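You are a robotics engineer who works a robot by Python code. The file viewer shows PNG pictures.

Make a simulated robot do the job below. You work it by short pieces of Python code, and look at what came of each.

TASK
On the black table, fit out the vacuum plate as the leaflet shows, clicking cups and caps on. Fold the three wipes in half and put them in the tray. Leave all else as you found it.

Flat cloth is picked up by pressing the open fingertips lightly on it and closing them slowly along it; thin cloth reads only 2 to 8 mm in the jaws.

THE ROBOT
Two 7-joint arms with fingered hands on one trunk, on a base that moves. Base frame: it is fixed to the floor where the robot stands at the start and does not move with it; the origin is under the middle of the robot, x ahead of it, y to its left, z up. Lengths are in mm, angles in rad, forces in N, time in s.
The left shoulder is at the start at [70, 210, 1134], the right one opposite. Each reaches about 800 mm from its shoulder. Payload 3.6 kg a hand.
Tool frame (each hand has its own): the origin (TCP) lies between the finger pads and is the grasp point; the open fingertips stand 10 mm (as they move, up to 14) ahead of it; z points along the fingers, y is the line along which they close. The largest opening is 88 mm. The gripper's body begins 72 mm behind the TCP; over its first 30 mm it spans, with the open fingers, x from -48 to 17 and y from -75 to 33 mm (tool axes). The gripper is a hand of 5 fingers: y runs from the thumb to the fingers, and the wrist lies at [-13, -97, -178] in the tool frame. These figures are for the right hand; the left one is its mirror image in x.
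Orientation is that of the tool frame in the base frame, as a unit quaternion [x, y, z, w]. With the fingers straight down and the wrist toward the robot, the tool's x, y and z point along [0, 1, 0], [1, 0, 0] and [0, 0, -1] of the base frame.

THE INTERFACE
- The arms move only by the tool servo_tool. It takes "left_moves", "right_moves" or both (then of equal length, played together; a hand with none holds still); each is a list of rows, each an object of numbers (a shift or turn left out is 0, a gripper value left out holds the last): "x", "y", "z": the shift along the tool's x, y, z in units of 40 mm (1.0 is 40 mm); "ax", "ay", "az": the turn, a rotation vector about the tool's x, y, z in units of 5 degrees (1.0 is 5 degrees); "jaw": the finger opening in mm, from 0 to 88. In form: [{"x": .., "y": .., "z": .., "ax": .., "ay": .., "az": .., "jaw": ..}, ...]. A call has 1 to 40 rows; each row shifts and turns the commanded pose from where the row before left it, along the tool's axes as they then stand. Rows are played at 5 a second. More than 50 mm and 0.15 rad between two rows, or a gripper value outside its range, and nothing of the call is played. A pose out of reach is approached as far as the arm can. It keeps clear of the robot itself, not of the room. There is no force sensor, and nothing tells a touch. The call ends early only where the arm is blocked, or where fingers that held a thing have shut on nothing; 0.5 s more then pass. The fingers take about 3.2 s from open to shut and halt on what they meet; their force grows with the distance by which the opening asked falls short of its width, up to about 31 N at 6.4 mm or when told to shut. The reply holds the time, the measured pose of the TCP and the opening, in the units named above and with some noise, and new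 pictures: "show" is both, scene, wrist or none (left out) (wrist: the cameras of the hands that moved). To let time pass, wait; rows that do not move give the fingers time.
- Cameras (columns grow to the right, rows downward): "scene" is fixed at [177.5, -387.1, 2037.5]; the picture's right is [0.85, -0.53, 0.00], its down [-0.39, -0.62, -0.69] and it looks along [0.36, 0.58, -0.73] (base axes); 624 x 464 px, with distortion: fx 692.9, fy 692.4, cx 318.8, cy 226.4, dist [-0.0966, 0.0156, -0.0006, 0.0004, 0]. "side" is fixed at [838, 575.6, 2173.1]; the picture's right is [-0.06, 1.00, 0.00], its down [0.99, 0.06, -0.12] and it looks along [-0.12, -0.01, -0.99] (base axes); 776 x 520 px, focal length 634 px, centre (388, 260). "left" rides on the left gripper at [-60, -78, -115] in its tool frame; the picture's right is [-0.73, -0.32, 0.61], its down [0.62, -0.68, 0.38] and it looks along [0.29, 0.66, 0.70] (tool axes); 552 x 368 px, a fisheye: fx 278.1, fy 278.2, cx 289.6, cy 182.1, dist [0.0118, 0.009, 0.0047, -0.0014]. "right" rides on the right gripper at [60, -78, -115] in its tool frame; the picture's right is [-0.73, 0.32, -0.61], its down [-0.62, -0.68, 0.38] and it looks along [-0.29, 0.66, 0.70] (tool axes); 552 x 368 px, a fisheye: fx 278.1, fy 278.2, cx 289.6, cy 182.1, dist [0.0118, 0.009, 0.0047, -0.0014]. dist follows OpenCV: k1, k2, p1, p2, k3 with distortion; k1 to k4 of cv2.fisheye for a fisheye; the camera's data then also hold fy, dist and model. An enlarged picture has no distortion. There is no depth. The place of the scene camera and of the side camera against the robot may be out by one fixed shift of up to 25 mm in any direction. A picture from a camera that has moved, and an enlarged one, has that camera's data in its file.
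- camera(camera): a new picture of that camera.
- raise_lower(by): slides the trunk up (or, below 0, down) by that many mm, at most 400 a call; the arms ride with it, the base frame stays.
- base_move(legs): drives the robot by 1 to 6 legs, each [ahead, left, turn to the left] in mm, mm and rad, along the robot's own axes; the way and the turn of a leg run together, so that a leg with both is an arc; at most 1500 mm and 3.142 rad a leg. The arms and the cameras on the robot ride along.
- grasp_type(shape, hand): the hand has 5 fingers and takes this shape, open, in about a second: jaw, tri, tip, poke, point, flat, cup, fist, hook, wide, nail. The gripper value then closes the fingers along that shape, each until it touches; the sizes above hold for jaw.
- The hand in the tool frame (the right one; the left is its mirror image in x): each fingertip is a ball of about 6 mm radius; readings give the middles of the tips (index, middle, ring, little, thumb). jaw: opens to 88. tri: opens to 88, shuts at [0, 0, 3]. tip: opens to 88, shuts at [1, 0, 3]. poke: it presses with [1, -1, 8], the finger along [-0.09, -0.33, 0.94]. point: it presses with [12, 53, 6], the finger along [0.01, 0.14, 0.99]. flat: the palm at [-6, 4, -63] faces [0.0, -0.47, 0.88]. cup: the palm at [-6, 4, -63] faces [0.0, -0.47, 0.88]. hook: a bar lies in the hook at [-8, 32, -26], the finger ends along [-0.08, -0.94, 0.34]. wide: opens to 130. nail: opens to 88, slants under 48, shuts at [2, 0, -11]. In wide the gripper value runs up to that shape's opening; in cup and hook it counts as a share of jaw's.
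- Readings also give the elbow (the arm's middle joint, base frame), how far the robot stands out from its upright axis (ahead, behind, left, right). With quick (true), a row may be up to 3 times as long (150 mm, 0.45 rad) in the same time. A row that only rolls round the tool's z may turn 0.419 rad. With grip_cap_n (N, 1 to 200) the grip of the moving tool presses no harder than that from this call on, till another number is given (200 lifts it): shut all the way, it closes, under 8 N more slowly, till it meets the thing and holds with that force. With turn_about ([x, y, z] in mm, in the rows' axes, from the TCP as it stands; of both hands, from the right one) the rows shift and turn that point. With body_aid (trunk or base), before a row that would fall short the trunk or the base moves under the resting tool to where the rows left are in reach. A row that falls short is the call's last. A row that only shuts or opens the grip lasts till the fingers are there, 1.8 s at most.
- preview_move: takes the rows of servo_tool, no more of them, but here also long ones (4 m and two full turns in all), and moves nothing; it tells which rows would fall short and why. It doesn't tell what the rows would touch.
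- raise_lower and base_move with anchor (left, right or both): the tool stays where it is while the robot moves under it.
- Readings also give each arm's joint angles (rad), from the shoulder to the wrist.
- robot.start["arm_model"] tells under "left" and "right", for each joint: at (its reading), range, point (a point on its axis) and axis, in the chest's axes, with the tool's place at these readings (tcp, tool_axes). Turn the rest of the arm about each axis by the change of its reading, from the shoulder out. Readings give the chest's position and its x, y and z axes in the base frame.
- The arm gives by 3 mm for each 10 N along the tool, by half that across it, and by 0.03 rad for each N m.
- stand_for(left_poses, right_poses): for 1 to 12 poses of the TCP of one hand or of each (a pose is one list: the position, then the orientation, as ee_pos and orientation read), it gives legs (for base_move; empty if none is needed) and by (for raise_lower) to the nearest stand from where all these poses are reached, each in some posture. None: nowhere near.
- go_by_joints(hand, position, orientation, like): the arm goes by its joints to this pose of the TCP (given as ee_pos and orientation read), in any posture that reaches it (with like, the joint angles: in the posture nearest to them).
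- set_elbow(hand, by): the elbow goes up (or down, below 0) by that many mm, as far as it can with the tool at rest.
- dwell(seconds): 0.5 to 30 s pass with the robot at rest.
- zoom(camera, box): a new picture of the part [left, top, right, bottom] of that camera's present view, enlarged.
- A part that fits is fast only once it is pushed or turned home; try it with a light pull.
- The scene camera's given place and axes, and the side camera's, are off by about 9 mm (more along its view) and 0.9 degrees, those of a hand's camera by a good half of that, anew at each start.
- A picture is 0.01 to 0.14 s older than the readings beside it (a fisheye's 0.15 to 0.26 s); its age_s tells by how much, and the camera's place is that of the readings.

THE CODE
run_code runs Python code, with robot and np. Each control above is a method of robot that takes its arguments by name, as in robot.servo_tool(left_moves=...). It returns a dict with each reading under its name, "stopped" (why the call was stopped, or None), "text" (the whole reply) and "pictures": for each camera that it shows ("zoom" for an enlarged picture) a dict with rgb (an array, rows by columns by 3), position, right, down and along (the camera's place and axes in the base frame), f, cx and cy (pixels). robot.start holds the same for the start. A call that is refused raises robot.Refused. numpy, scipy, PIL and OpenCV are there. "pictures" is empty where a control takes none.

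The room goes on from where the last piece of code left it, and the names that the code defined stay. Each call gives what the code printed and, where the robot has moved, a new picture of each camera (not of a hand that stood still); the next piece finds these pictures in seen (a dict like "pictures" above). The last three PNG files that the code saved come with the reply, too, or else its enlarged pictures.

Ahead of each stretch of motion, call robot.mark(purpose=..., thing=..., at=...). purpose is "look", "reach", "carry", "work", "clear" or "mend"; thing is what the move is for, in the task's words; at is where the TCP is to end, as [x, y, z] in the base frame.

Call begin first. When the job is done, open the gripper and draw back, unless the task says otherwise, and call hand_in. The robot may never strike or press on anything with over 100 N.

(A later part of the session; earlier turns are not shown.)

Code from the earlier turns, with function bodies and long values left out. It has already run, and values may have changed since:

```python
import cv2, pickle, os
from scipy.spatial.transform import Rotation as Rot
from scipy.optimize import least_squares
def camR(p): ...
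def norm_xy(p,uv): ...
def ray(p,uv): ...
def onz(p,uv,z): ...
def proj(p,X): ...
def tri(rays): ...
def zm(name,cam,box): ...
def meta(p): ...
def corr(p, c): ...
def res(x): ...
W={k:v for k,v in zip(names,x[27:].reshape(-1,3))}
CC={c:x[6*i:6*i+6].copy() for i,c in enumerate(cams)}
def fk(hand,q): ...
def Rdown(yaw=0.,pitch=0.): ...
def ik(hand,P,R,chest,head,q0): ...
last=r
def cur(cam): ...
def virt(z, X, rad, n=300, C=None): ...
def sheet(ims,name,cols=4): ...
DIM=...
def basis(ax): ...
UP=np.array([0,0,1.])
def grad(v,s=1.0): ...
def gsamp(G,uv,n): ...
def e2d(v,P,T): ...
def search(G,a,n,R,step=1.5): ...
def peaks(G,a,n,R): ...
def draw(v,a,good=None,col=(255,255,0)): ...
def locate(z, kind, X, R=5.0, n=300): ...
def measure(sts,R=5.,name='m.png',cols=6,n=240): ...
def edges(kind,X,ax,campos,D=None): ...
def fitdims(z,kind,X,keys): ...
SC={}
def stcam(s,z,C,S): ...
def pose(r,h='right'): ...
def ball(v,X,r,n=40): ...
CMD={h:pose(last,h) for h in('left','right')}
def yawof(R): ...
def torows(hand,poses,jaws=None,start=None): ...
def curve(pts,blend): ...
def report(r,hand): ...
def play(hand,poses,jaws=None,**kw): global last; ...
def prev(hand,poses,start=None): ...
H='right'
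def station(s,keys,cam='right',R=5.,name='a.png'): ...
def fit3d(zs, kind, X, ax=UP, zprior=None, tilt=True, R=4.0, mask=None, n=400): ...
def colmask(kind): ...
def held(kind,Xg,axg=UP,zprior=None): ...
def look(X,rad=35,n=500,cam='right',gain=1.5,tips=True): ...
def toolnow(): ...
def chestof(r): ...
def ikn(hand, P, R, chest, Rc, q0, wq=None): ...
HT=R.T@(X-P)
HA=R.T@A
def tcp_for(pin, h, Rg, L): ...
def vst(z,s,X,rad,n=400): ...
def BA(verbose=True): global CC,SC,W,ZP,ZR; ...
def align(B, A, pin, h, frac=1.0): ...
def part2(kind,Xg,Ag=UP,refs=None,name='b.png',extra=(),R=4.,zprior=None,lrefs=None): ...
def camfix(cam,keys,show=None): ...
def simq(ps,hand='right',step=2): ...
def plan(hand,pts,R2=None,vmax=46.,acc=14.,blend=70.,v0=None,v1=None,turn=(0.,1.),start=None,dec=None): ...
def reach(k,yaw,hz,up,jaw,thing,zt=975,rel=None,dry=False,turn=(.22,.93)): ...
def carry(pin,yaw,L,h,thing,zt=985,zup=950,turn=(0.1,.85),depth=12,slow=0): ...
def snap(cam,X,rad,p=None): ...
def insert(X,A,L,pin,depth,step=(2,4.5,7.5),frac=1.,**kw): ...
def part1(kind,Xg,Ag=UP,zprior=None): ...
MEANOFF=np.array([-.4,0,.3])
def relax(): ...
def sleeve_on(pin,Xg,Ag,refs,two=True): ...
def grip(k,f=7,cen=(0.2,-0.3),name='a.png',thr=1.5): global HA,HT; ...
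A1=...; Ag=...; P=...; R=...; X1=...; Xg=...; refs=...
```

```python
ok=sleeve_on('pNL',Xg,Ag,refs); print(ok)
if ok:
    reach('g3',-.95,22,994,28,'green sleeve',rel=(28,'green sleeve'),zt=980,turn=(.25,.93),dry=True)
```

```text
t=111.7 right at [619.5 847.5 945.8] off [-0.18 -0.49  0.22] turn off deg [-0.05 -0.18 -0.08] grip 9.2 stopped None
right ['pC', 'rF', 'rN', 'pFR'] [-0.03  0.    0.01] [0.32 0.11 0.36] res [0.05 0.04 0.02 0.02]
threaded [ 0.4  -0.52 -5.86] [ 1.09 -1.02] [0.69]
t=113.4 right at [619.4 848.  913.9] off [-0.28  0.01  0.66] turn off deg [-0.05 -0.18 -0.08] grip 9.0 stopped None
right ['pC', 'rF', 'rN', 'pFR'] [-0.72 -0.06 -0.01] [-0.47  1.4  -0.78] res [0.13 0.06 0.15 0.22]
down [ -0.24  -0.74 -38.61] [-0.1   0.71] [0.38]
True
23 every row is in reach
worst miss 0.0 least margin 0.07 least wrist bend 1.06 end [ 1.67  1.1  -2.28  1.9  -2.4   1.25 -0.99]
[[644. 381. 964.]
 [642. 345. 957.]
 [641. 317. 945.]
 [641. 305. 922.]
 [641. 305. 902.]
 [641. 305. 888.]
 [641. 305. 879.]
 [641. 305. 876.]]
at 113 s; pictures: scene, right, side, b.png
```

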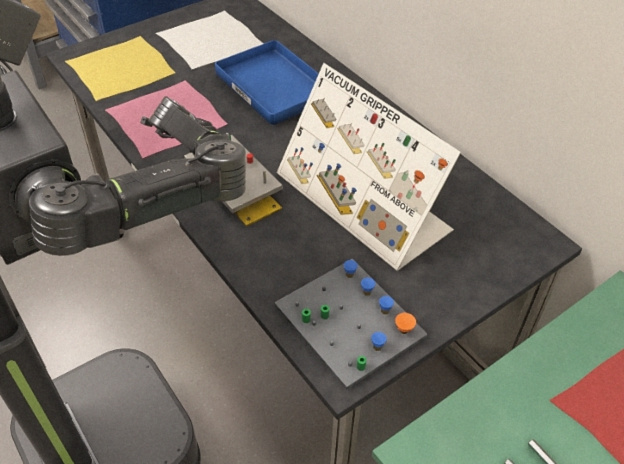

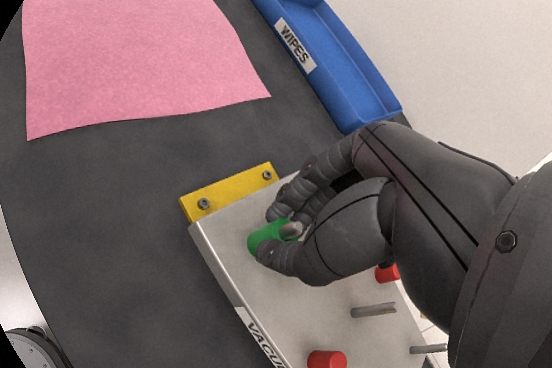

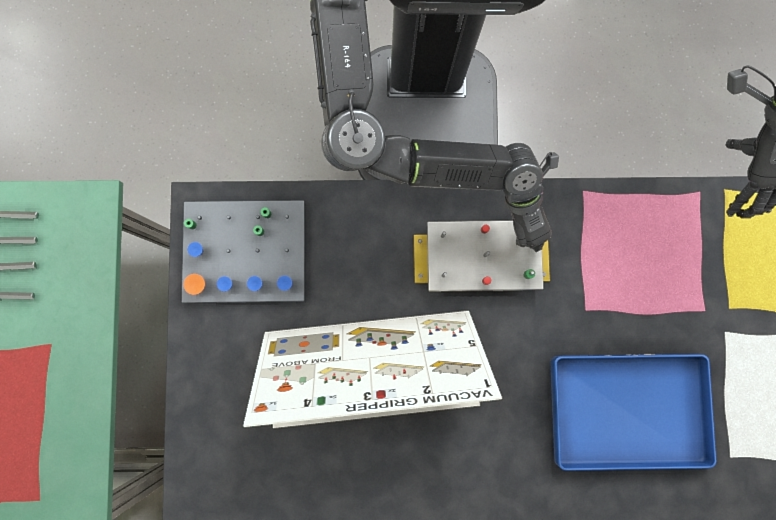

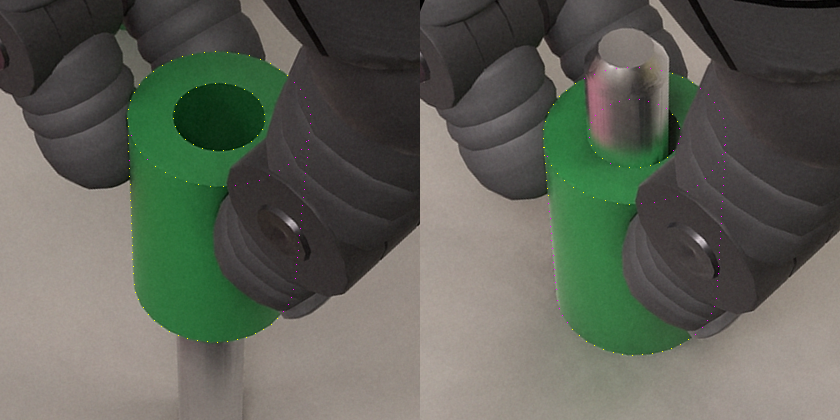

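```python
def camfix(cam,keys,show=None):
    p=cur(cam); pre=[]; ims=[]
    for k in keys:
        D=DIM[k[0]]; z=snap(cam,W[k]-[0,0,D['L']/2 if k[0] not in 'bo' else 6],max(D['L']/2+10,D['r']+10),p)
        if z is None: continue
        uv,im,q,s=locate(z,k[0],W[k],R=2.5); ims.append(im)
        if q>0.55: pre.append((k,ray(corr(z,CC[cam]),uv)))
    def solve(pre):
        def f(x):
            Rr=Rot.from_rotvec(x[:3]).as_matrix(); o=[]
            for k,(c,d) in pre:
                w=W[k]-c-x[3:]; d=Rr@d; o.append((w-d*(w@d))/0.08)
            return np.concatenate(o+[x[:3]/0.001,x[3:]/0.8])
        return least_squares(f,np.zeros(6),x_scale='jac')
    so=solve(pre)
    while so.cost>6 and len(pre)>1:
        alt=[solve(pre[:i]+pre[i+1:]) for i in range(len(pre))]; i=int(np.argmin([a.cost for a in alt])); pre.pop(i); so=alt[i]
    SC['now'+cam]=so.x
    print(cam,[k for k,_ in pre],np.degrees(so.x[:3]),so.x[3:],'cost',round(so.cost,1))
    if show: sheet(ims,show,6)
for yaw,t in((.25,(.15,.9)),(.3,(.15,.9)),(-.85,(.3,.95))):
    print(yaw); P=CMD[H][0]; g=np.r_[W['g3'][:2],ZR+22]
    simq(plan(H,[[P[0],P[1],994],[(g[0]*2+P[0])/3+15,g[1]+170,980],[g[0],g[1],950],g],Rdown(yaw),blend=38,turn=t,v0=10,v1=4,acc=13,dec=7))
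```

```text
0.25
worst miss 0.0 least margin 0.33 least wrist bend 0.42 end [ 1.64  1.39 -2.22  1.83 -2.15  0.42 -2.52]
0.3
worst miss 0.0 least margin 0.22 least wrist bend 0.39 end [ 1.64  1.39 -2.22  1.81 -2.05  0.39 -2.65]
-0.85
worst miss 0.0 least margin 0.13 least wrist bend 1.01 end [ 1.65  1.14 -2.26  1.92 -2.46  1.21 -1.08]
at 113 s; pictures: none, as the robot has not moved
```

```python
reach('g3',0.26,22,994,27,'green sleeve',rel=(27,'green sleeve'),zt=980,turn=(.15,.9))
if grip('g3'):
    HT[:2]=HT[:2]*.3+[.2,-.4]
    carry('pC',0.55,26,5,'green sleeve',zt=998,depth=38)
    P,R=toolnow(); refs=['s_NL','s_FL','rF','rN','pFR','pNR']
    Xg,Ag=part2('g',P+R@HT,refs=refs); print('bottom-pin',Xg-26*Ag-W['pC'],'in tool',R.T@(Xg-P))
    X1,A1,ims,q=part1('g',Xg); print('one view',X1-26*A1-W['pC'],np.degrees(A1[:2]))
```

```text
20 every row is in reach
worst miss 0.0 least margin 0.31 least wrist bend 0.41 end [ 1.64  1.39 -2.22  1.82 -2.13  0.41 -2.54]
t=115.1 right at [619.4 847.6 913.1] off [-0.28 -0.39 -0.14] turn off deg [-0.05 -0.18 -0.18] grip 24.6 stopped None
t=120.3 right at [640.3 304.1 875.8] off [-0.29 -0.53  0.01] turn off deg [-0.25  0.05  0.06] grip 24.6 stopped None
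[1.321, 1.421, -1.85, 1.834, -2.117, 0.473, -2.615] [148.8, 666.1, 1223.6]
part in tool [ 0.35  0.34 -3.98] [[7.1, 19.2, 3.2], [-7.7, 19.1, 4.7], [-20.9, -5.9, -46.6], [-31.0, -6.7, -51.8], [0.4, -19.3, 3.4]]
seen in tool [ 0.69  0.1  -3.98] [0.79]
t=121.8 right at [640.3 304.4 876.3] off [-0.29 -0.23  0.51] turn off deg [-0.25  0.05  0.06] grip 9.0 stopped None
[[8.5, 11.8, 3.7], [-6.6, 11.2, 4.3], [-20.2, -5.9, -49.8], [-29.6, -6.6, -54.9], [0.0, -11.7, 2.8]]
held [ 0.32  0.97 -3.58] lean [2.9  0.67] [0.64]
17 every row is in reach
worst miss 0.0 least margin 0.3 least wrist bend 0.49 end [ 1.52  0.26 -1.79  1.66 -2.24  1.01 -1.97]
t=126.4 right at [664.9 765.9 956.7] off [ 0.08 -0.27 -0.47] turn off deg [ 0.2  -0.11 -0.08] grip 8.8 stopped None
[[8.5, 11.8, 3.7], [-8.3, 10.7, 4.5], [-20.1, -3.2, -55.2], [-31.3, -5.5, -58.3], [0.5, -11.3, 2.9]] [1.478, 0.283, -1.73, 1.693, -2.278, 1.058, -1.997] [149.6, 667.9, 1220.2]
right ['s_NL', 's_FL', 'rN', 'pFR', 'pNR'] [ 0.01 -0.01  0.02] [0.21 0.72 0.14] cost 0.9
left ['s_NL', 's_FL', 'rF', 'rN'] [ 0.03  0.01 -0.01] [-0.07  0.47 -0.8 ] cost 1.4
part top [665.02 767.72 959.96] lean [0.29 1.58] [0.13, 0.64]
bottom-pin [0.31 0.64 4.22] in tool [ 1.28  1.43 -3.27]
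one view [-0.26  0.44  5.3 ] [0.25 1.43]
at 126 s; pictures: scene, right, side, a.png, b.png
```

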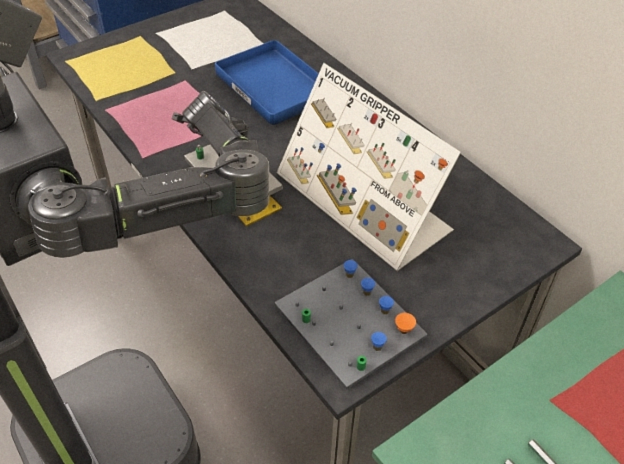

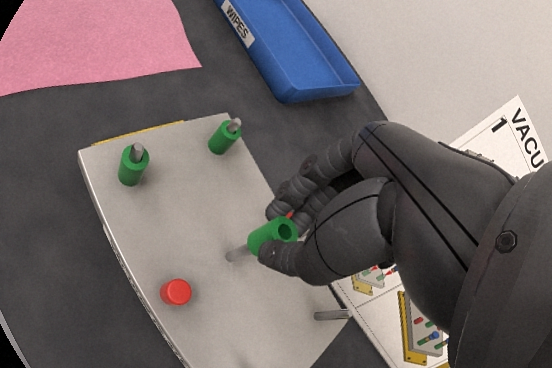

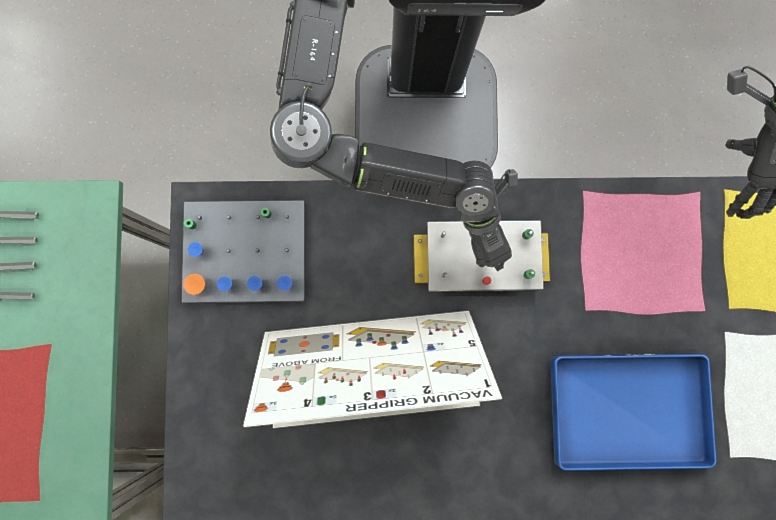

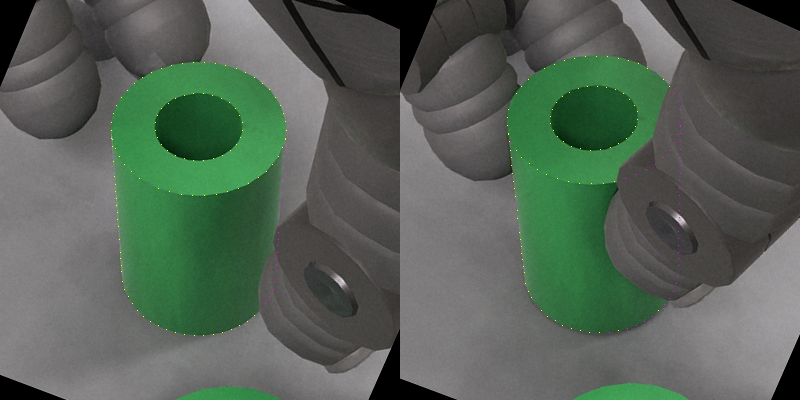

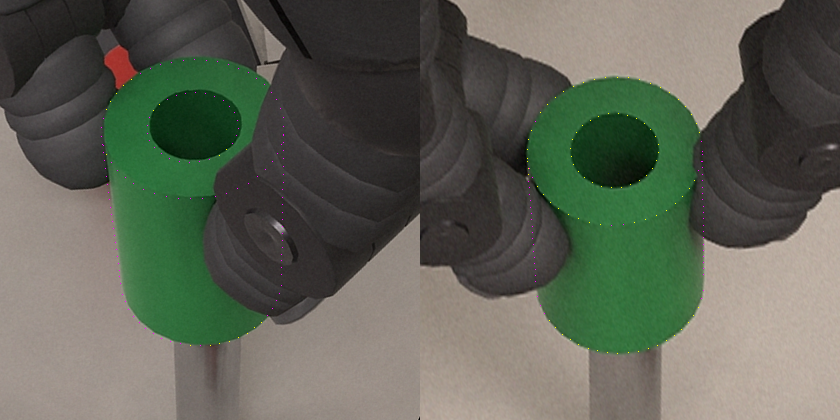

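```python
def part2(kind,Xg,Ag=UP,refs=None,name='b.png',extra=(),zprior=None):
    D=DIM[kind]; c=Xg-Ag*D['L']/2; rad=max(D['L']/2+9,D['r']+7) if kind not in 'bo' else D['r']+12; vs=[]
    for cam in('right','left'):
        if refs: camfix(cam,refs)
        z=snap(cam,c,rad*1.3)
        if z is not None: vs.append(vst(z,'now'+cam,c,rad,420))
    X1,A1,ims,q=fit3d(vs[:1],kind,Xg,Ag,mask=colmask(kind),n=420,zprior=zprior)
    X1,A1,ims,q=fit3d(vs[:1],kind,X1,A1,mask=colmask(kind),n=420,zprior=zprior,R=.3)
    X,A=X1,A1; print('one view: top',X1,'lean',np.degrees(A1[:2]),q)
    if len(vs)>1:
        X2,A2,ims,q2=fit3d(vs,kind,X1,A1,mask=colmask(kind),R=1.,n=420,zprior=zprior); print('two views: top',X2,'lean',np.degrees(A2[:2]),q2)
        if q2[0]>.8*q[0] and q2[1]>.3: X,A=X2,A2
    sheet(ims+list(extra),name); return X,A
Xg,Ag=part2('g',X1,A1,refs=refs,name='a.png'); d=Xg-26*Ag-W['pC']; print('bottom-pin',d)
if np.linalg.norm(Xg-X1)<0.7: print(sleeve_on('pC',Xg,Ag,refs))
```

```text
right ['s_NL', 's_FL', 'rN', 'pFR', 'pNR'] [ 0.02 -0.02  0.02] [0.2  0.71 0.15] cost 0.9
left ['s_NL', 's_FL', 'rF', 'rN'] [ 0.03  0.01 -0.01] [-0.12  0.49 -0.75] cost 1.5
one view: top [664.48 767.47 960.98] lean [0.24 1.48] [0.59]
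two views: top [664.88 767.82 960.11] lean [0.42 1.37] [0.12, 0.64]
bottom-pin [-0.2   0.44  5.24]
t=127.8 right at [665.3 765.  945.6] off [ 0.11 -0.15  0.57] turn off deg [ 0.04  0.03 -0.08] grip 9.5 stopped None
right ['s_NL', 's_FL', 'rN', 'pFR', 'pNR'] [ 0.02 -0.    0.03] [0.25 0.37 0.85] cost 1.5
threaded [-0.3  -0.6  -5.37] [ 1.68 -0.6 ] [0.61]
t=129.4 right at [665.3 765.2 913.3] off [0.11 0.05 1.1 ] turn off deg [-0.02 -0.07 -0.08] grip 8.8 stopped None
right ['s_NL', 's_FL', 'rN', 'pFR'] [-0.01  0.    0.03] [ 0.07 -0.04  0.28] cost 0.4
down [ -0.09  -0.67 -37.93] [ 0.3  -0.02] [0.41]
True
at 129 s; pictures: scene, right, side, a.png, b.png
```

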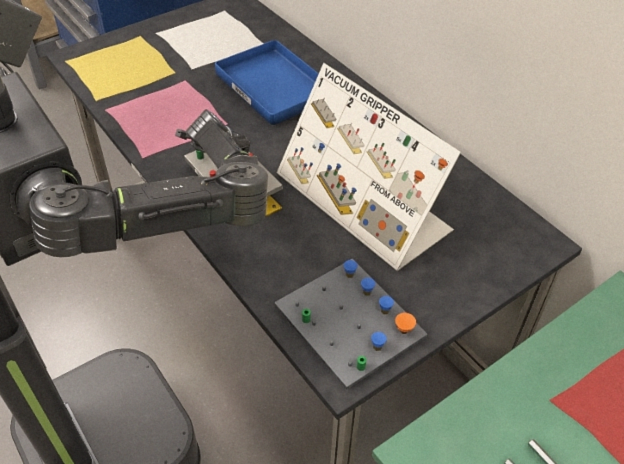

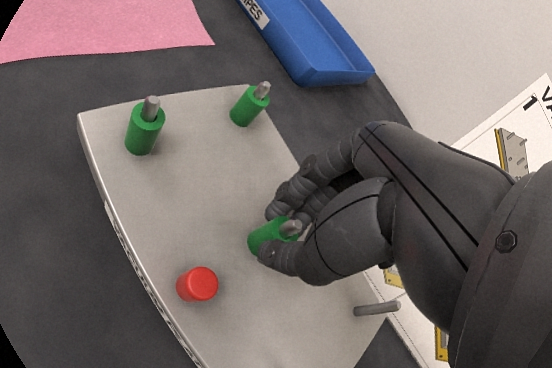

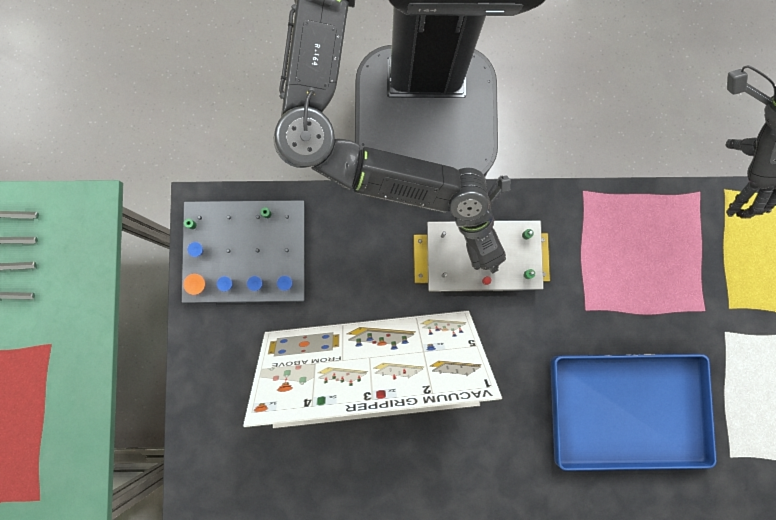

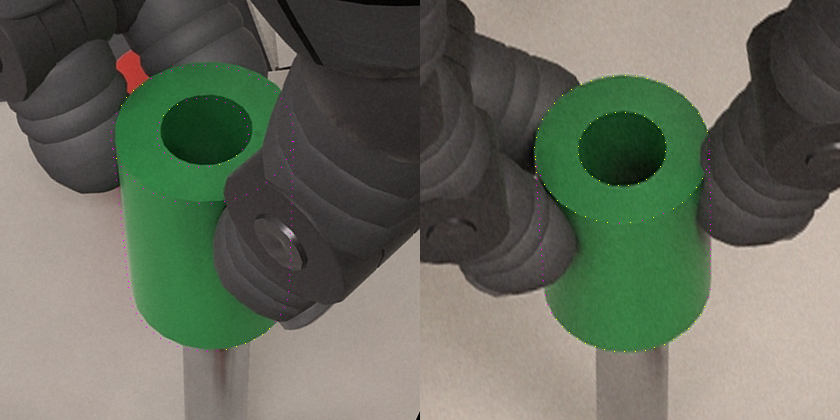

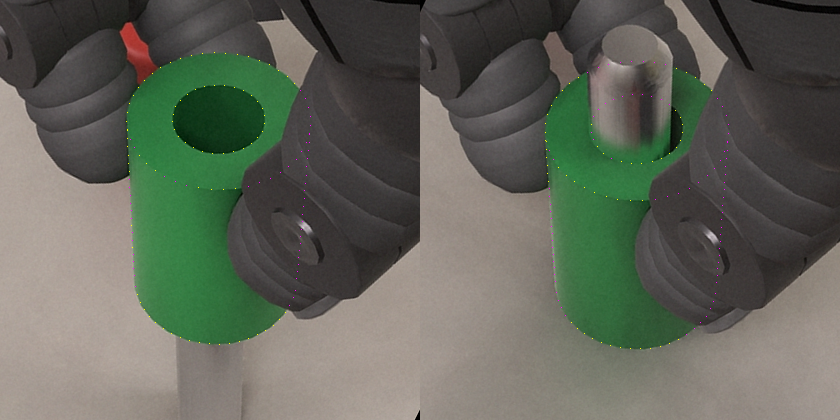

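```python
reach('g2',0.05,22,994,27,'green sleeve',rel=(27,'green sleeve'),zt=980,turn=(.15,.9))
if grip('g2'):
    HT[:2]=HT[:2]*.3+[.4,0]
    carry('pFR',0.35,26,5,'green sleeve',zt=998,depth=38)
    P,R=toolnow(); refs=['s_NL','s_FL','rF','rN','s_C','pNR']
    Xg,Ag=part2('g',P+R@HT,refs=refs); d=Xg-26*Ag-W['pFR']; print('bottom-pin',d,'in tool',R.T@(Xg-P))
```

```text
18 every row is in reach
worst miss 0.0 least margin 0.31 least wrist bend 0.64 end [ 1.36  1.49 -1.94  2.04 -2.52  0.64 -2.06]
t=131.0 right at [665.6 765.2 912.4] off [0.41 0.05 0.2 ] turn off deg [ 0.04  0.03 -0.08] grip 24.9 stopped None
t=135.8 right at [602.5 316.5 875.7] off [-0.08 -0.02 -0.09] turn off deg [-0.08 -0.08 -0.11] grip 24.9 stopped None
[1.281, 1.492, -1.859, 2.047, -2.539, 0.641, -2.046] [148.7, 666.2, 1222.9]
part in tool [-0.16 -0.08 -4.17] [[8.0, 19.4, 4.2], [-8.0, 19.7, 2.8], [-20.3, -5.8, -47.4], [-31.0, -6.4, -51.6], [0.3, -19.8, 3.0]]
seen in tool [ 0.62 -0.11 -4.17] [0.78]
t=137.5 right at [602.5 316.7 876.2] off [-0.08  0.18  0.41] turn off deg [-0.08 -0.08 -0.11] grip 10.6 stopped None
[[8.0, 11.0, 2.6], [-7.6, 12.1, 2.8], [-20.2, -6.9, -52.0], [-29.9, -5.9, -57.0], [-0.4, -13.1, 2.0]]
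held [-0.23  1.41 -3.69] lean [2.34 0.12] [0.57]
15 every row is in reach
worst miss 0.0 least margin 0.35 least wrist bend 0.65 end [ 1.51  0.43 -1.77  1.67 -2.26  1.04 -1.95]
t=141.7 right at [710.1 684.3 957.7] off [-0.36  0.13  0.67] turn off deg [ 0.06 -0.32  0.06] grip 10.1 stopped None
[[6.6, 10.8, 3.6], [-7.6, 12.1, 2.8], [-21.3, -3.8, -54.8], [-30.8, -5.3, -59.0], [0.1, -11.6, 3.0]] [1.489, 0.454, -1.737, 1.702, -2.283, 1.061, -1.953] [149.6, 667.7, 1222.6]
right ['s_NL', 's_FL', 'rF', 'rN', 's_C', 'pNR'] [0.02 0.01 0.02] [ 0.48  0.66 -0.07] cost 2.3
left ['s_NL', 's_FL', 'rF', 'rN', 's_C'] [ 0.02  0.02 -0.01] [ 0.01  0.3  -0.72] cost 1.0
one view: top [711.07 685.18 961.85] lean [0.47 0.52] [0.59]
two views: top [711.48 685.11 961.31] lean [0.7  0.51] [0.56, 0.66]
bottom-pin [0.41 0.25 5.6 ] in tool [ 0.15  1.95 -3.71]
at 142 s; pictures: scene, right, side, a.png, b.png
```

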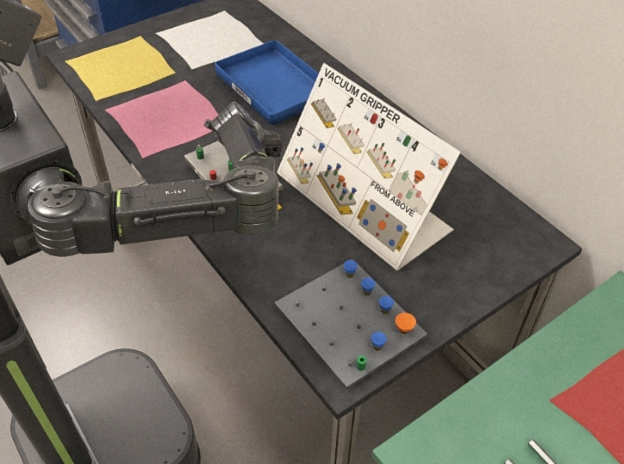

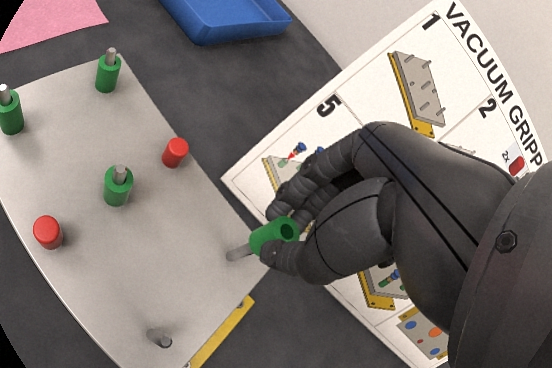

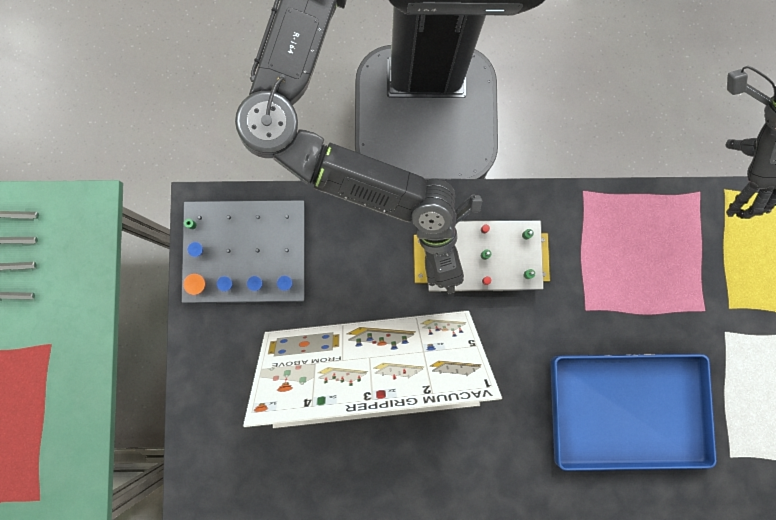

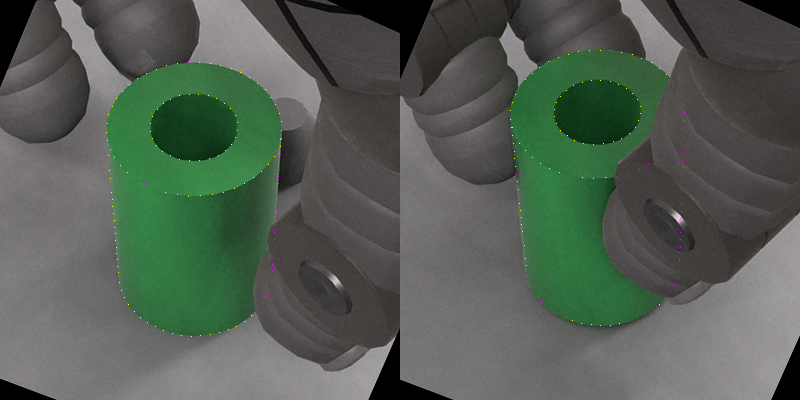

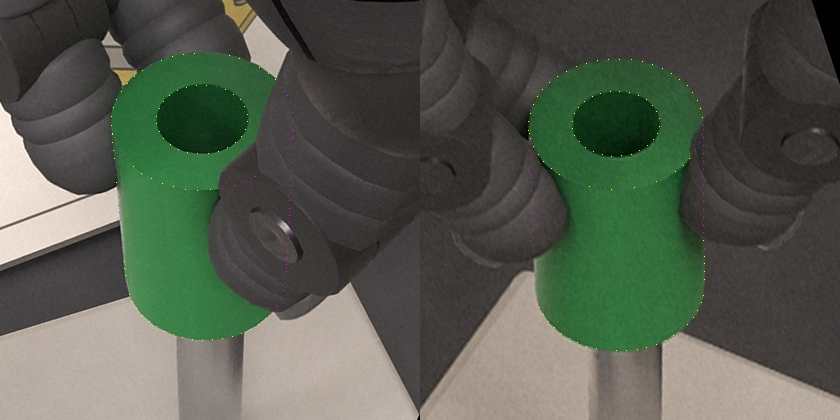

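```python
ok=sleeve_on('pFR',Xg,Ag,refs); print(ok)
if ok:
    reach('g1',-0.35,22,994,27,'green sleeve',rel=(27,'green sleeve'),zt=980,turn=(.1,.85))
    p=cur('right'); CUPV={}
    for k in('b1','b2','b3','b4','o'): CUPV[k]=snap('right',W[k]-[0,0,16],32,p)
    camfix('right',['b1','b2','b3','o','g1']); SC['cupv']=SC['nowright'].copy()
    if grip('g1'):
        HT[:2]=HT[:2]*.3+[.4,0]
        carry('pNR',0.5,26,5,'green sleeve',zt=998,depth=38)
        P,R=toolnow(); refs=['s_NL','s_FL','rF','rN','s_C','s_FR']
        Xg,Ag=part2('g',P+R@HT,refs=refs); d=Xg-26*Ag-W['pNR']; print('bottom-pin',d,'in tool',R.T@(Xg-P))
        sheet([vst(z,'cupv',W[k]-[0,0,16],27,540)['rgb'] for k,z in CUPV.items() if z is not None and k!='b4'],'c.png',4)
```

```text
t=143.0 right at [709.9 683.6 945.6] off [ 0.04 -0.23  0.5 ] turn off deg [0.09 0.07 0.06] grip 10.1 stopped None
right ['s_NL', 's_FL', 'rF', 'rN', 's_C', 'pNR'] [ 0.03 -0.    0.02] [-0.01 -0.22  0.59] cost 1.0
threaded [-0.62 -0.51 -5.16] [ 0.54 -1.33] [0.59]
t=144.6 right at [709.6 684.1 913.2] off [-0.26  0.27  1.13] turn off deg [-0.11 -0.21  0.05] grip 9.9 stopped None
right ['s_NL', 's_FL', 'rN', 's_C', 'pNR'] [ 0.06  0.04 -0.03] [ 0.24 -0.39  1.38] cost 5.4
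down [ -0.72  -0.59 -36.97] [0.46 0.12] [0.39]
True
20 every row is in reach
worst miss 0.0 least margin 0.35 least wrist bend 0.56 end [ 1.46  1.5  -2.    1.65 -2.28  0.56 -2.09]
t=146.2 right at [710.  684.2 912.4] off [0.14 0.37 0.33] turn off deg [-0.27 -0.24  0.05] grip 26.2 stopped None
t=151.3 right at [634.8 164.5 876.4] off [-0.54  0.57  0.61] turn off deg [ 0.25  0.04 -0.06] grip 26.4 stopped None
[1.285, 1.515, -1.817, 1.662, -2.283, 0.572, -2.103] [148.7, 665.8, 1222.9]
part in tool [-0.38  0.28 -3.52] [[8.5, 18.4, 3.1], [-7.0, 18.3, 2.9], [-20.3, -5.6, -46.5], [-31.1, -7.2, -52.2], [-0.6, -19.6, 2.5]]
right ['b1', 'b2', 'b3', 'o', 'g1'] [-0.02  0.01 -0.01] [-0.33 -1.32 -0.  ] cost 1.6
seen in tool [ 1.11  0.12 -3.51] [0.66]
t=152.9 right at [634.7 164.6 876.4] off [-0.64  0.67  0.61] turn off deg [0.25 0.04 0.1 ] grip 11.4 stopped None
[[8.6, 12.7, 3.6], [-6.5, 12.2, 3.0], [-21.4, -5.5, -51.5], [-30.6, -6.6, -56.5], [0.1, -12.1, 2.3]]
held [ 0.21  1.08 -3.55] lean [ 1.6  -1.05] [0.57]
18 every row is in reach
worst miss 0.0 least margin 0.35 least wrist bend 0.64 end [ 1.56  0.54 -1.85  2.   -2.34  1.05 -1.86]
t=158.0 right at [630.3 679.1 957. ] off [-0.66  0.92 -0.21] turn off deg [-0.02 -0.26 -0.08] grip 11.2 stopped None
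[[8.6, 12.7, 3.6], [-6.7, 10.7, 3.2], [-21.5, -4.1, -55.1], [-30.4, -5.0, -58.9], [0.8, -11.5, 1.5]] [1.386, 0.574, -1.658, 2.018, -2.393, 1.166, -1.969] [149.4, 667.4, 1223.8]
right ['s_NL', 's_FL', 'rF', 'rN', 's_C'] [0.02 0.01 0.01] [0.29 0.24 0.19] cost 1.9
left ['s_NL', 's_FL', 'rF', 'rN', 's_C', 's_FR'] [ 0.03  0.02 -0.01] [-0.    0.32 -0.82] cost 1.3
one view: top [630.34 680.34 961.09] lean [0.92 1.18] [0.6]
two views: top [630.9  680.29 960.45] lean [1.01 1.15] [0.57, 0.39]
bottom-pin [-0.58  1.02  4.7 ] in tool [ 0.61  1.43 -3.57]
at 158 s; pictures: scene, right, side, a.png, b.png
```

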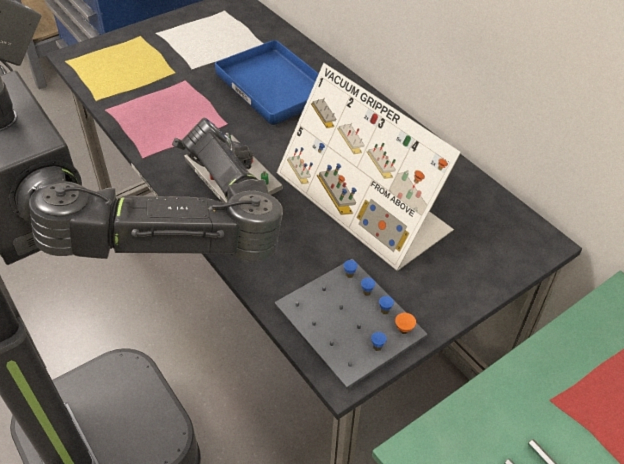

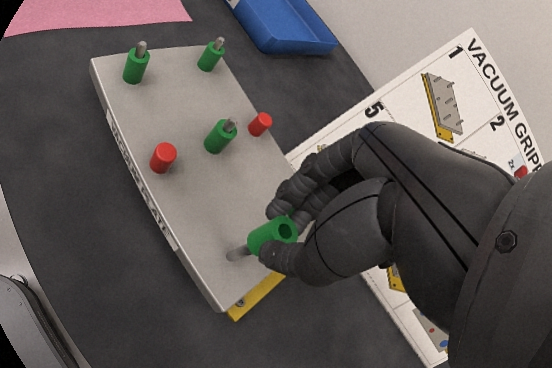

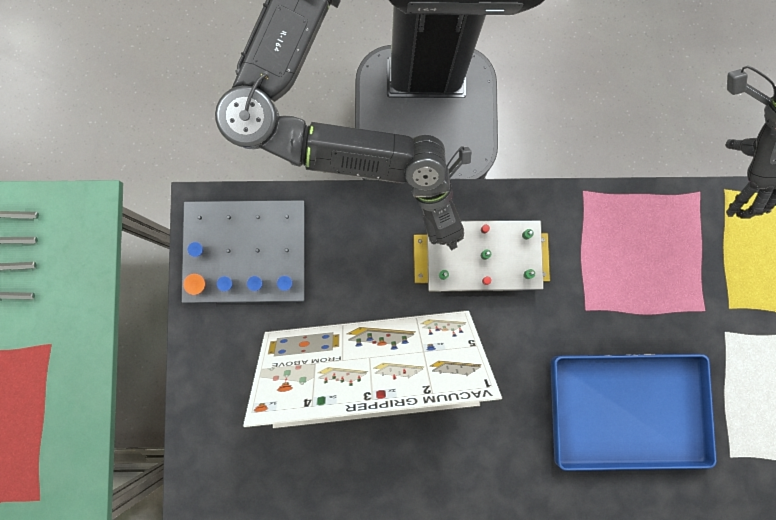

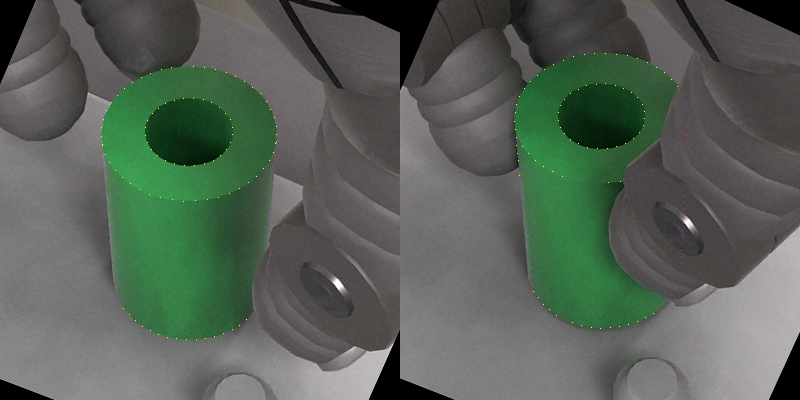

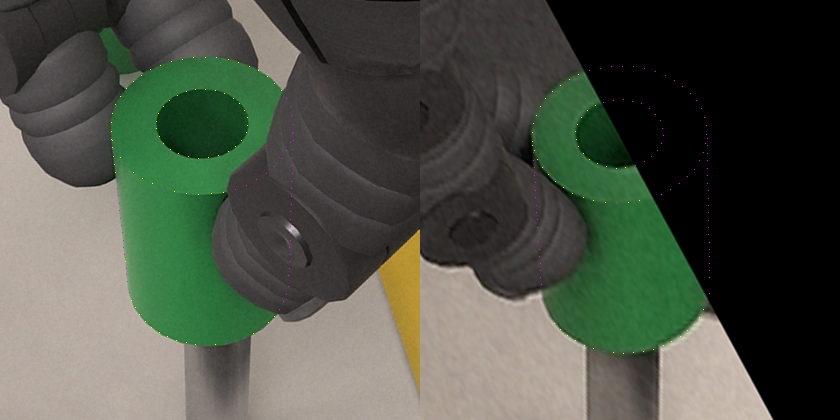

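```python
MEANOFF=np.array([-.3,-.4,.5])
ok=sleeve_on('pNR',Xg,Ag,refs); print(ok)
ims=[]
for k in('b2','b1','o'):
    v=vst(CUPV[k],'cupv',W[k]-[0,0,16],27,540); im=np.clip(v['rgb']*1.3,0,255).astype(np.uint8).copy()
    for h in range(0,35,5):
        X=np.r_[W[k][:2],ZR+h]; a=proj(v,[X+v['right']*s for s in(-25,-22,0,22,25)]).round().astype(int)
        cv2.line(im,tuple(a[0]),tuple(a[1]),(255,255,0),1); cv2.line(im,tuple(a[3]),tuple(a[4]),(255,255,0),1); cv2.putText(im,str(h),tuple(a[0]+[0,-3]),0,.4,(255,255,0),1)
    ims.append(im); print(k,'elev',np.degrees(np.arcsin(-v['along'][2])))
sheet(ims,'cups.png')
```

```text
t=159.6 right at [630.6 678.2 946.1] off [-0.44  0.74  0.46] turn off deg [-0.31  0.05 -0.09] grip 11.2 stopped None
right ['s_NL', 's_FL', 'rF', 'rN', 's_C'] [ 0.01  0.01 -0.  ] [ 0.45 -0.72  0.45] cost 2.2
threaded [-0.58 -0.47 -5.37] [0.39 0.46] [0.63]
t=161.1 right at [631.3 678.5 913.7] off [0.26 1.04 0.89] turn off deg [-0.11 -0.07 -0.09] grip 11.2 stopped None
right ['s_NL', 's_FL', 'rF', 'rN', 's_C'] [0.03 0.02 0.02] [-0.12 -0.28  1.4 ] cost 3.9
down [ -0.72   0.22 -36.36] [0.63 0.58] [0.4]
False
b2 elev 35.793225353062944
b1 elev 45.32601955622299
o elev 33.90671161697916
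at 161 s; pictures: scene, right, side, b.png, cups.png
```

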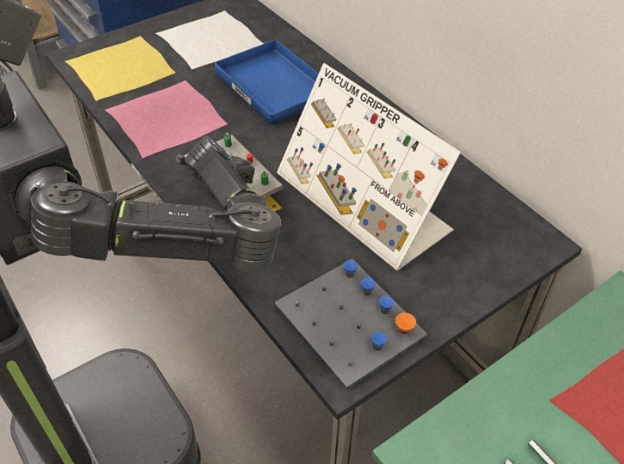

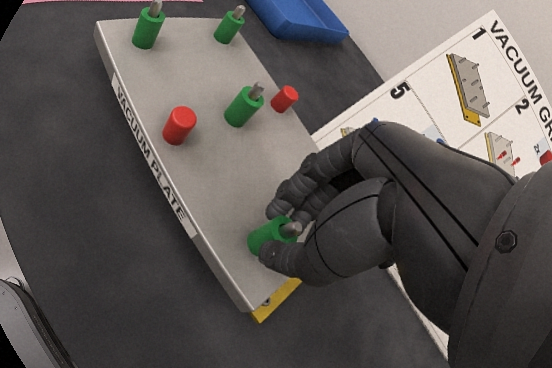

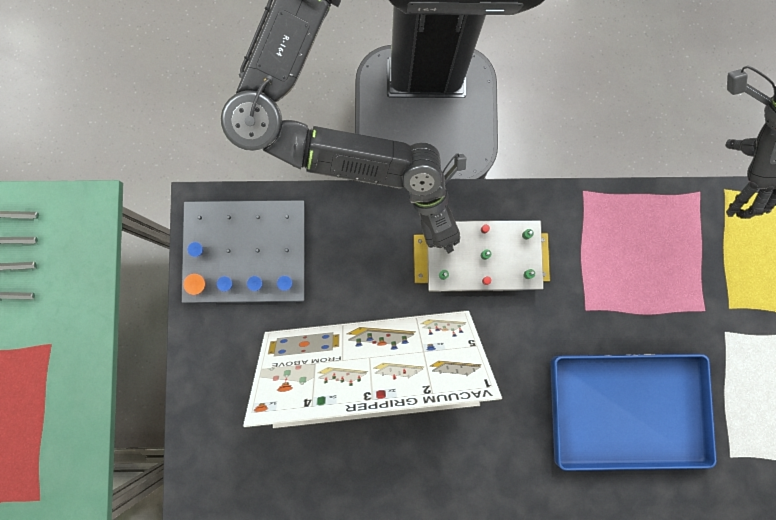

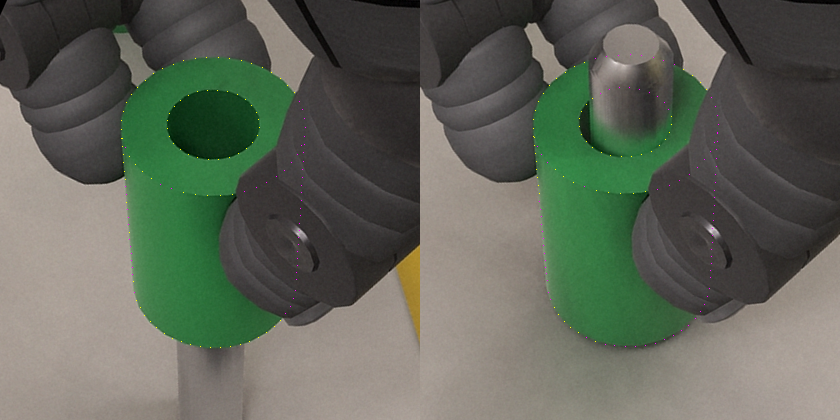

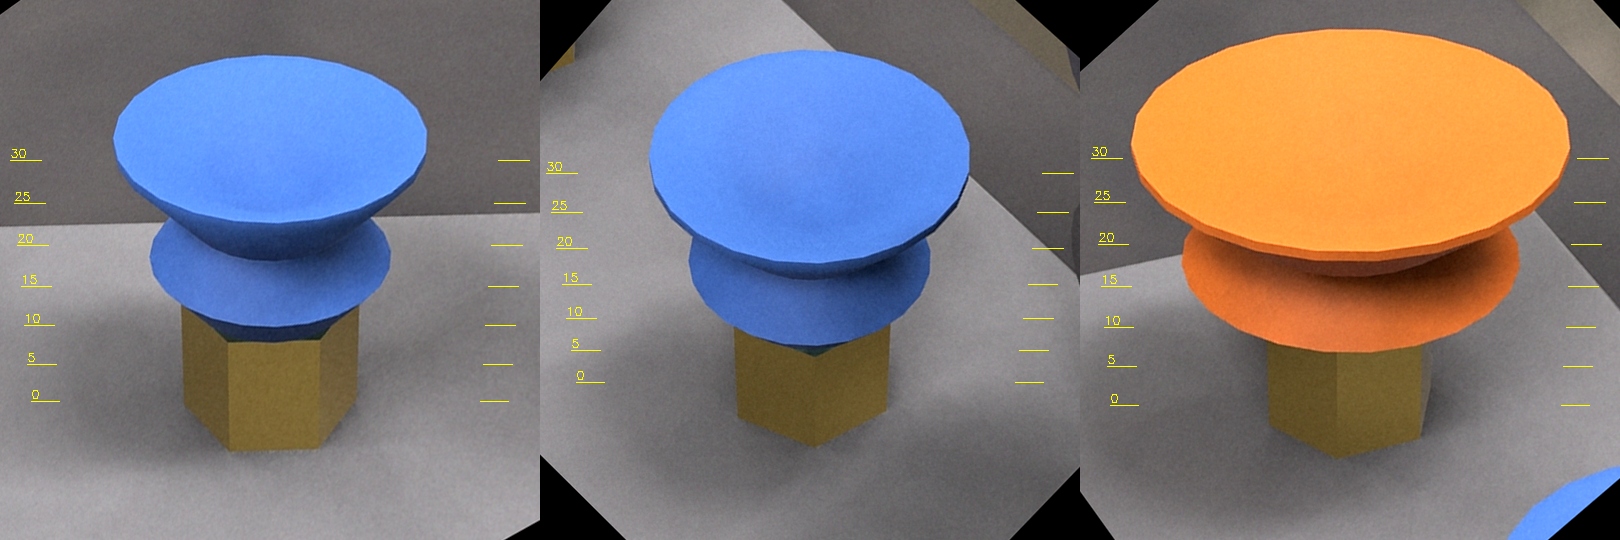

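```python
DIM['b']=dict(r=14.92,L=33.,rd=11.93,hd=19.,rx=9.24,hex=None); DIM['o']=dict(r=20.9,L=33.,rd=16.7,hd=19.,rx=9.24,hex=None)
_edges2=edges
def edges(kind,X,ax,campos,D=None):
    D=D or DIM[kind]
    if kind not in 'bo': return _edges2(kind,X,ax,campos,D)
    X=np.array(X,float); ax=ax/np.linalg.norm(ax); P=[];T=[]
    v=campos-X; e1=v-ax*(v@ax); e1/=np.linalg.norm(e1); e2=np.cross(ax,e1)
    def circ(r,dz,a0,a1,n):
        t=np.linspace(a0,a1,n); P.append(X-ax*dz+r*(np.outer(np.cos(t),e1)+np.outer(np.sin(t),e2))); T.append(np.outer(-np.sin(t),e1)+np.outer(np.cos(t),e2))
    circ(D['r'],0,0,2*np.pi*(1-1/72),72); circ(D['rd'],D['L']-D['hd'],-1.35,1.35,32)
    if D['hex'] is not None:
        a=np.array([1.,0,0]); a-=ax*(a@ax); a/=np.linalg.norm(a); b=np.cross(ax,a); B=X-ax*D['L']
        V=[B+D['rx']*(np.cos(D['hex']+i*np.pi/3)*a+np.sin(D['hex']+i*np.pi/3)*b) for i in range(6)]
        az=np.arctan2(*(campos-D.get('ref',X))[[1,0]]); vis=[np.cos(D.get('hex0',D['hex'])+(i+.5)*np.pi/3-az)>0.15 for i in range(6)]
        for i in range(6):
            if vis[i]:
                t=np.linspace(.12,.88,8); P.append(V[i]+np.outer(t,V[(i+1)%6]-V[i])); T.append(np.tile((V[(i+1)%6]-V[i])/D['rx'],(8,1)))
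            if vis[i] or vis[i-1]:
                t=np.linspace(.7,7,6); P.append(V[i]+np.outer(t,ax)); T.append(np.tile(ax,(6,1)))
    return np.vstack(P),np.vstack(T)
def findhex(v,kind,X,A=UP):
    G=grad(v,1.5); best=[]
    for a in np.radians(np.arange(0,60,1.)):
        u,n=e2d(v,*edges(kind,X,A,v['position'],dict(DIM[kind],hex=a))); best.append(np.minimum(gsamp(G,u[104:],n[104:]),6).mean())
    return np.radians(np.argmax(best)),max(best)
HEX={}; ims=[]
for k in('b1','b2','b3','o'):
    kind=k[0]; v=vst(CUPV[k],'cupv',W[k]-[0,0,16],29,500); HEX[k],s=findhex(v,kind,W[k]); G=grad(v,1.3)
    keys=['r','rd','hd','rx','L','hex']; D=dict(DIM[kind],hex=HEX[k],hex0=HEX[k],ref=W[k]); x=np.r_[0,0,[D[a] for a in keys]]
    mod=lambda x:e2d(v,*edges(kind,W[k]+x[0]*v['right']+x[1]*v['down'],UP,v['position'],dict(D,**dict(zip(keys,x[2:])))))
    for Rr in(7,4,3):
        a,nn=mod(x); b,ok=peaks(G,a,nn,Rr); x=least_squares(lambda x:((mod(x)[0]-b)*nn).sum(1)[ok],x,loss='cauchy',f_scale=.7).x
    print(k,np.degrees(HEX[k]),x); ims.append(draw(v,mod(x)[0]))
sheet(ims,'cupfit.png')
```

```text
b1 34.0 [-0.03  0.01 14.93 11.94 18.96  9.03 32.99  0.6 ]
b2 35.0 [ 0.04  0.   14.94 11.95 18.96  9.04 32.97  0.6 ]
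b3 34.0 [ 0.03 -0.03 14.94 11.94 18.95  9.06 32.96  0.6 ]
o 35.0 [ 0.08 -0.02 20.91 16.75 19.    9.05 33.02  0.6 ]
at 161 s; pictures: cupfit.png
```

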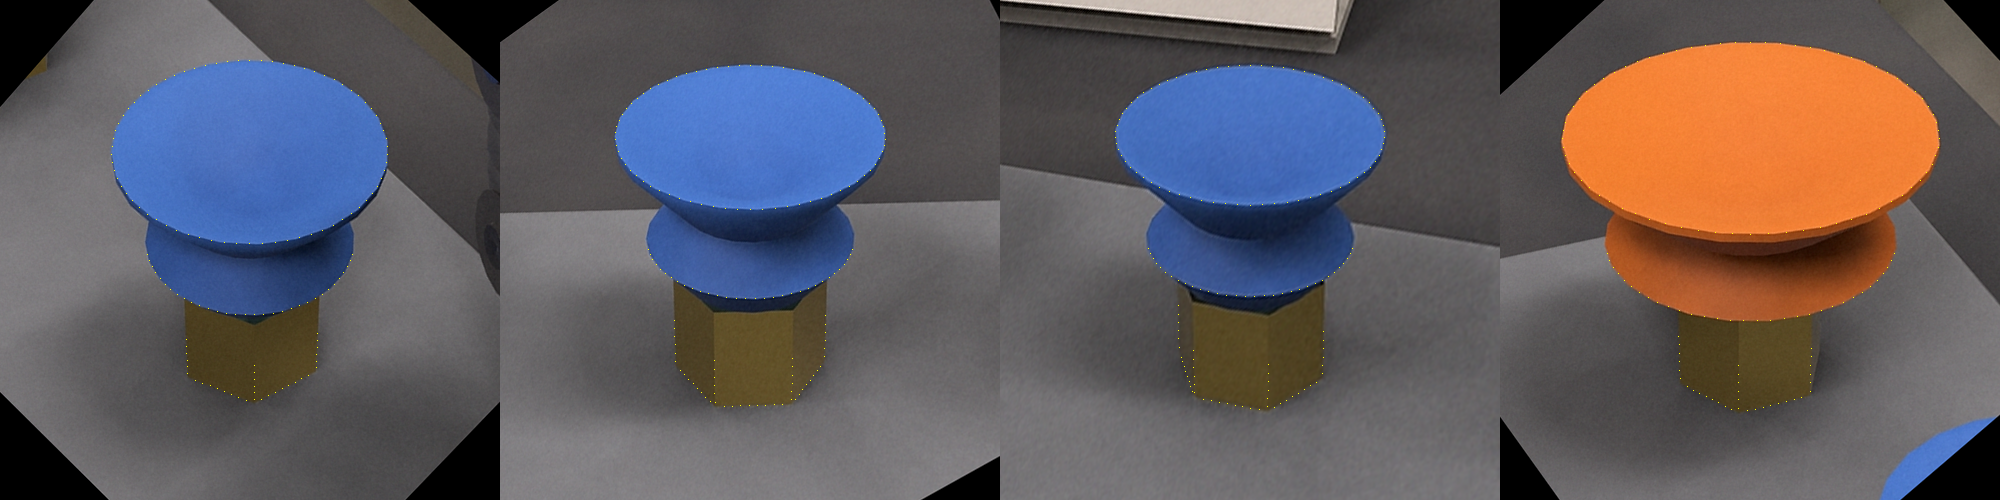

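```python
DIM['b'].update(r=14.94,rd=11.94,hd=18.96,rx=9.04); DIM['o'].update(r=20.91,rd=16.75,hd=19.,rx=9.05)
def sethex(kind,a,X):
    if a is None: DIM[kind]['hex']=None; return
    DIM[kind].update(hex=a,hex0=a,ref=np.array(X,float))
def held(kind,Xg,axg=UP,zprior=None):
    D=DIM[kind]; z=snap('right',Xg-axg*D['L']/2,max(D['L']/2+12,D['r']+18))
    X,A,ims,q=fit3d([z],kind,Xg,axg,zprior,mask=colmask(kind))
    return X,A,ims,q
reach('o',-0.55,28,994,54,'orange cup',rel=(27,'green sleeve'),zt=985,turn=(.1,.85))
sethex('o',0.6,W['o'])
P,R=toolnow(); X,A,ims,q=held('o',W['o'],zprior=(W['o'][2],0.03)); print('seen in tool',R.T@(X-P),q); sheet(ims+[look(P,45,n=400),look(P,45,400,'scene')],'g.png')
```

```text
19 every row is in reach
worst miss 0.0 least margin 0.35 least wrist bend 0.71 end [ 1.41  1.08 -1.9   1.21 -2.14  0.71 -1.99]
t=162.5 right at [631.2 678.5 913.1] off [0.16 1.04 0.29] turn off deg [-0.15  0.09 -0.08] grip 25.5 stopped None
t=167.4 right at [758.1 190.2 882.7] off [-0.56  1.08  0.91] turn off deg [-0.3  -0.17 -0.08] grip 52.4 stopped None
[1.243, 1.114, -1.627, 1.244, -2.222, 0.789, -2.035] [149.3, 666.1, 1222.7]
part in tool [-0.86  0.68 -4.2 ] [[8.4, 32.4, 3.1], [-7.3, 33.7, 2.3], [-19.5, -6.1, -47.5], [-30.0, -6.9, -52.1], [-0.1, -32.9, 3.8]]
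seen in tool [ 0.8   0.43 -4.2 ] [0.63]
at 167 s; pictures: scene, right, side, g.png
```

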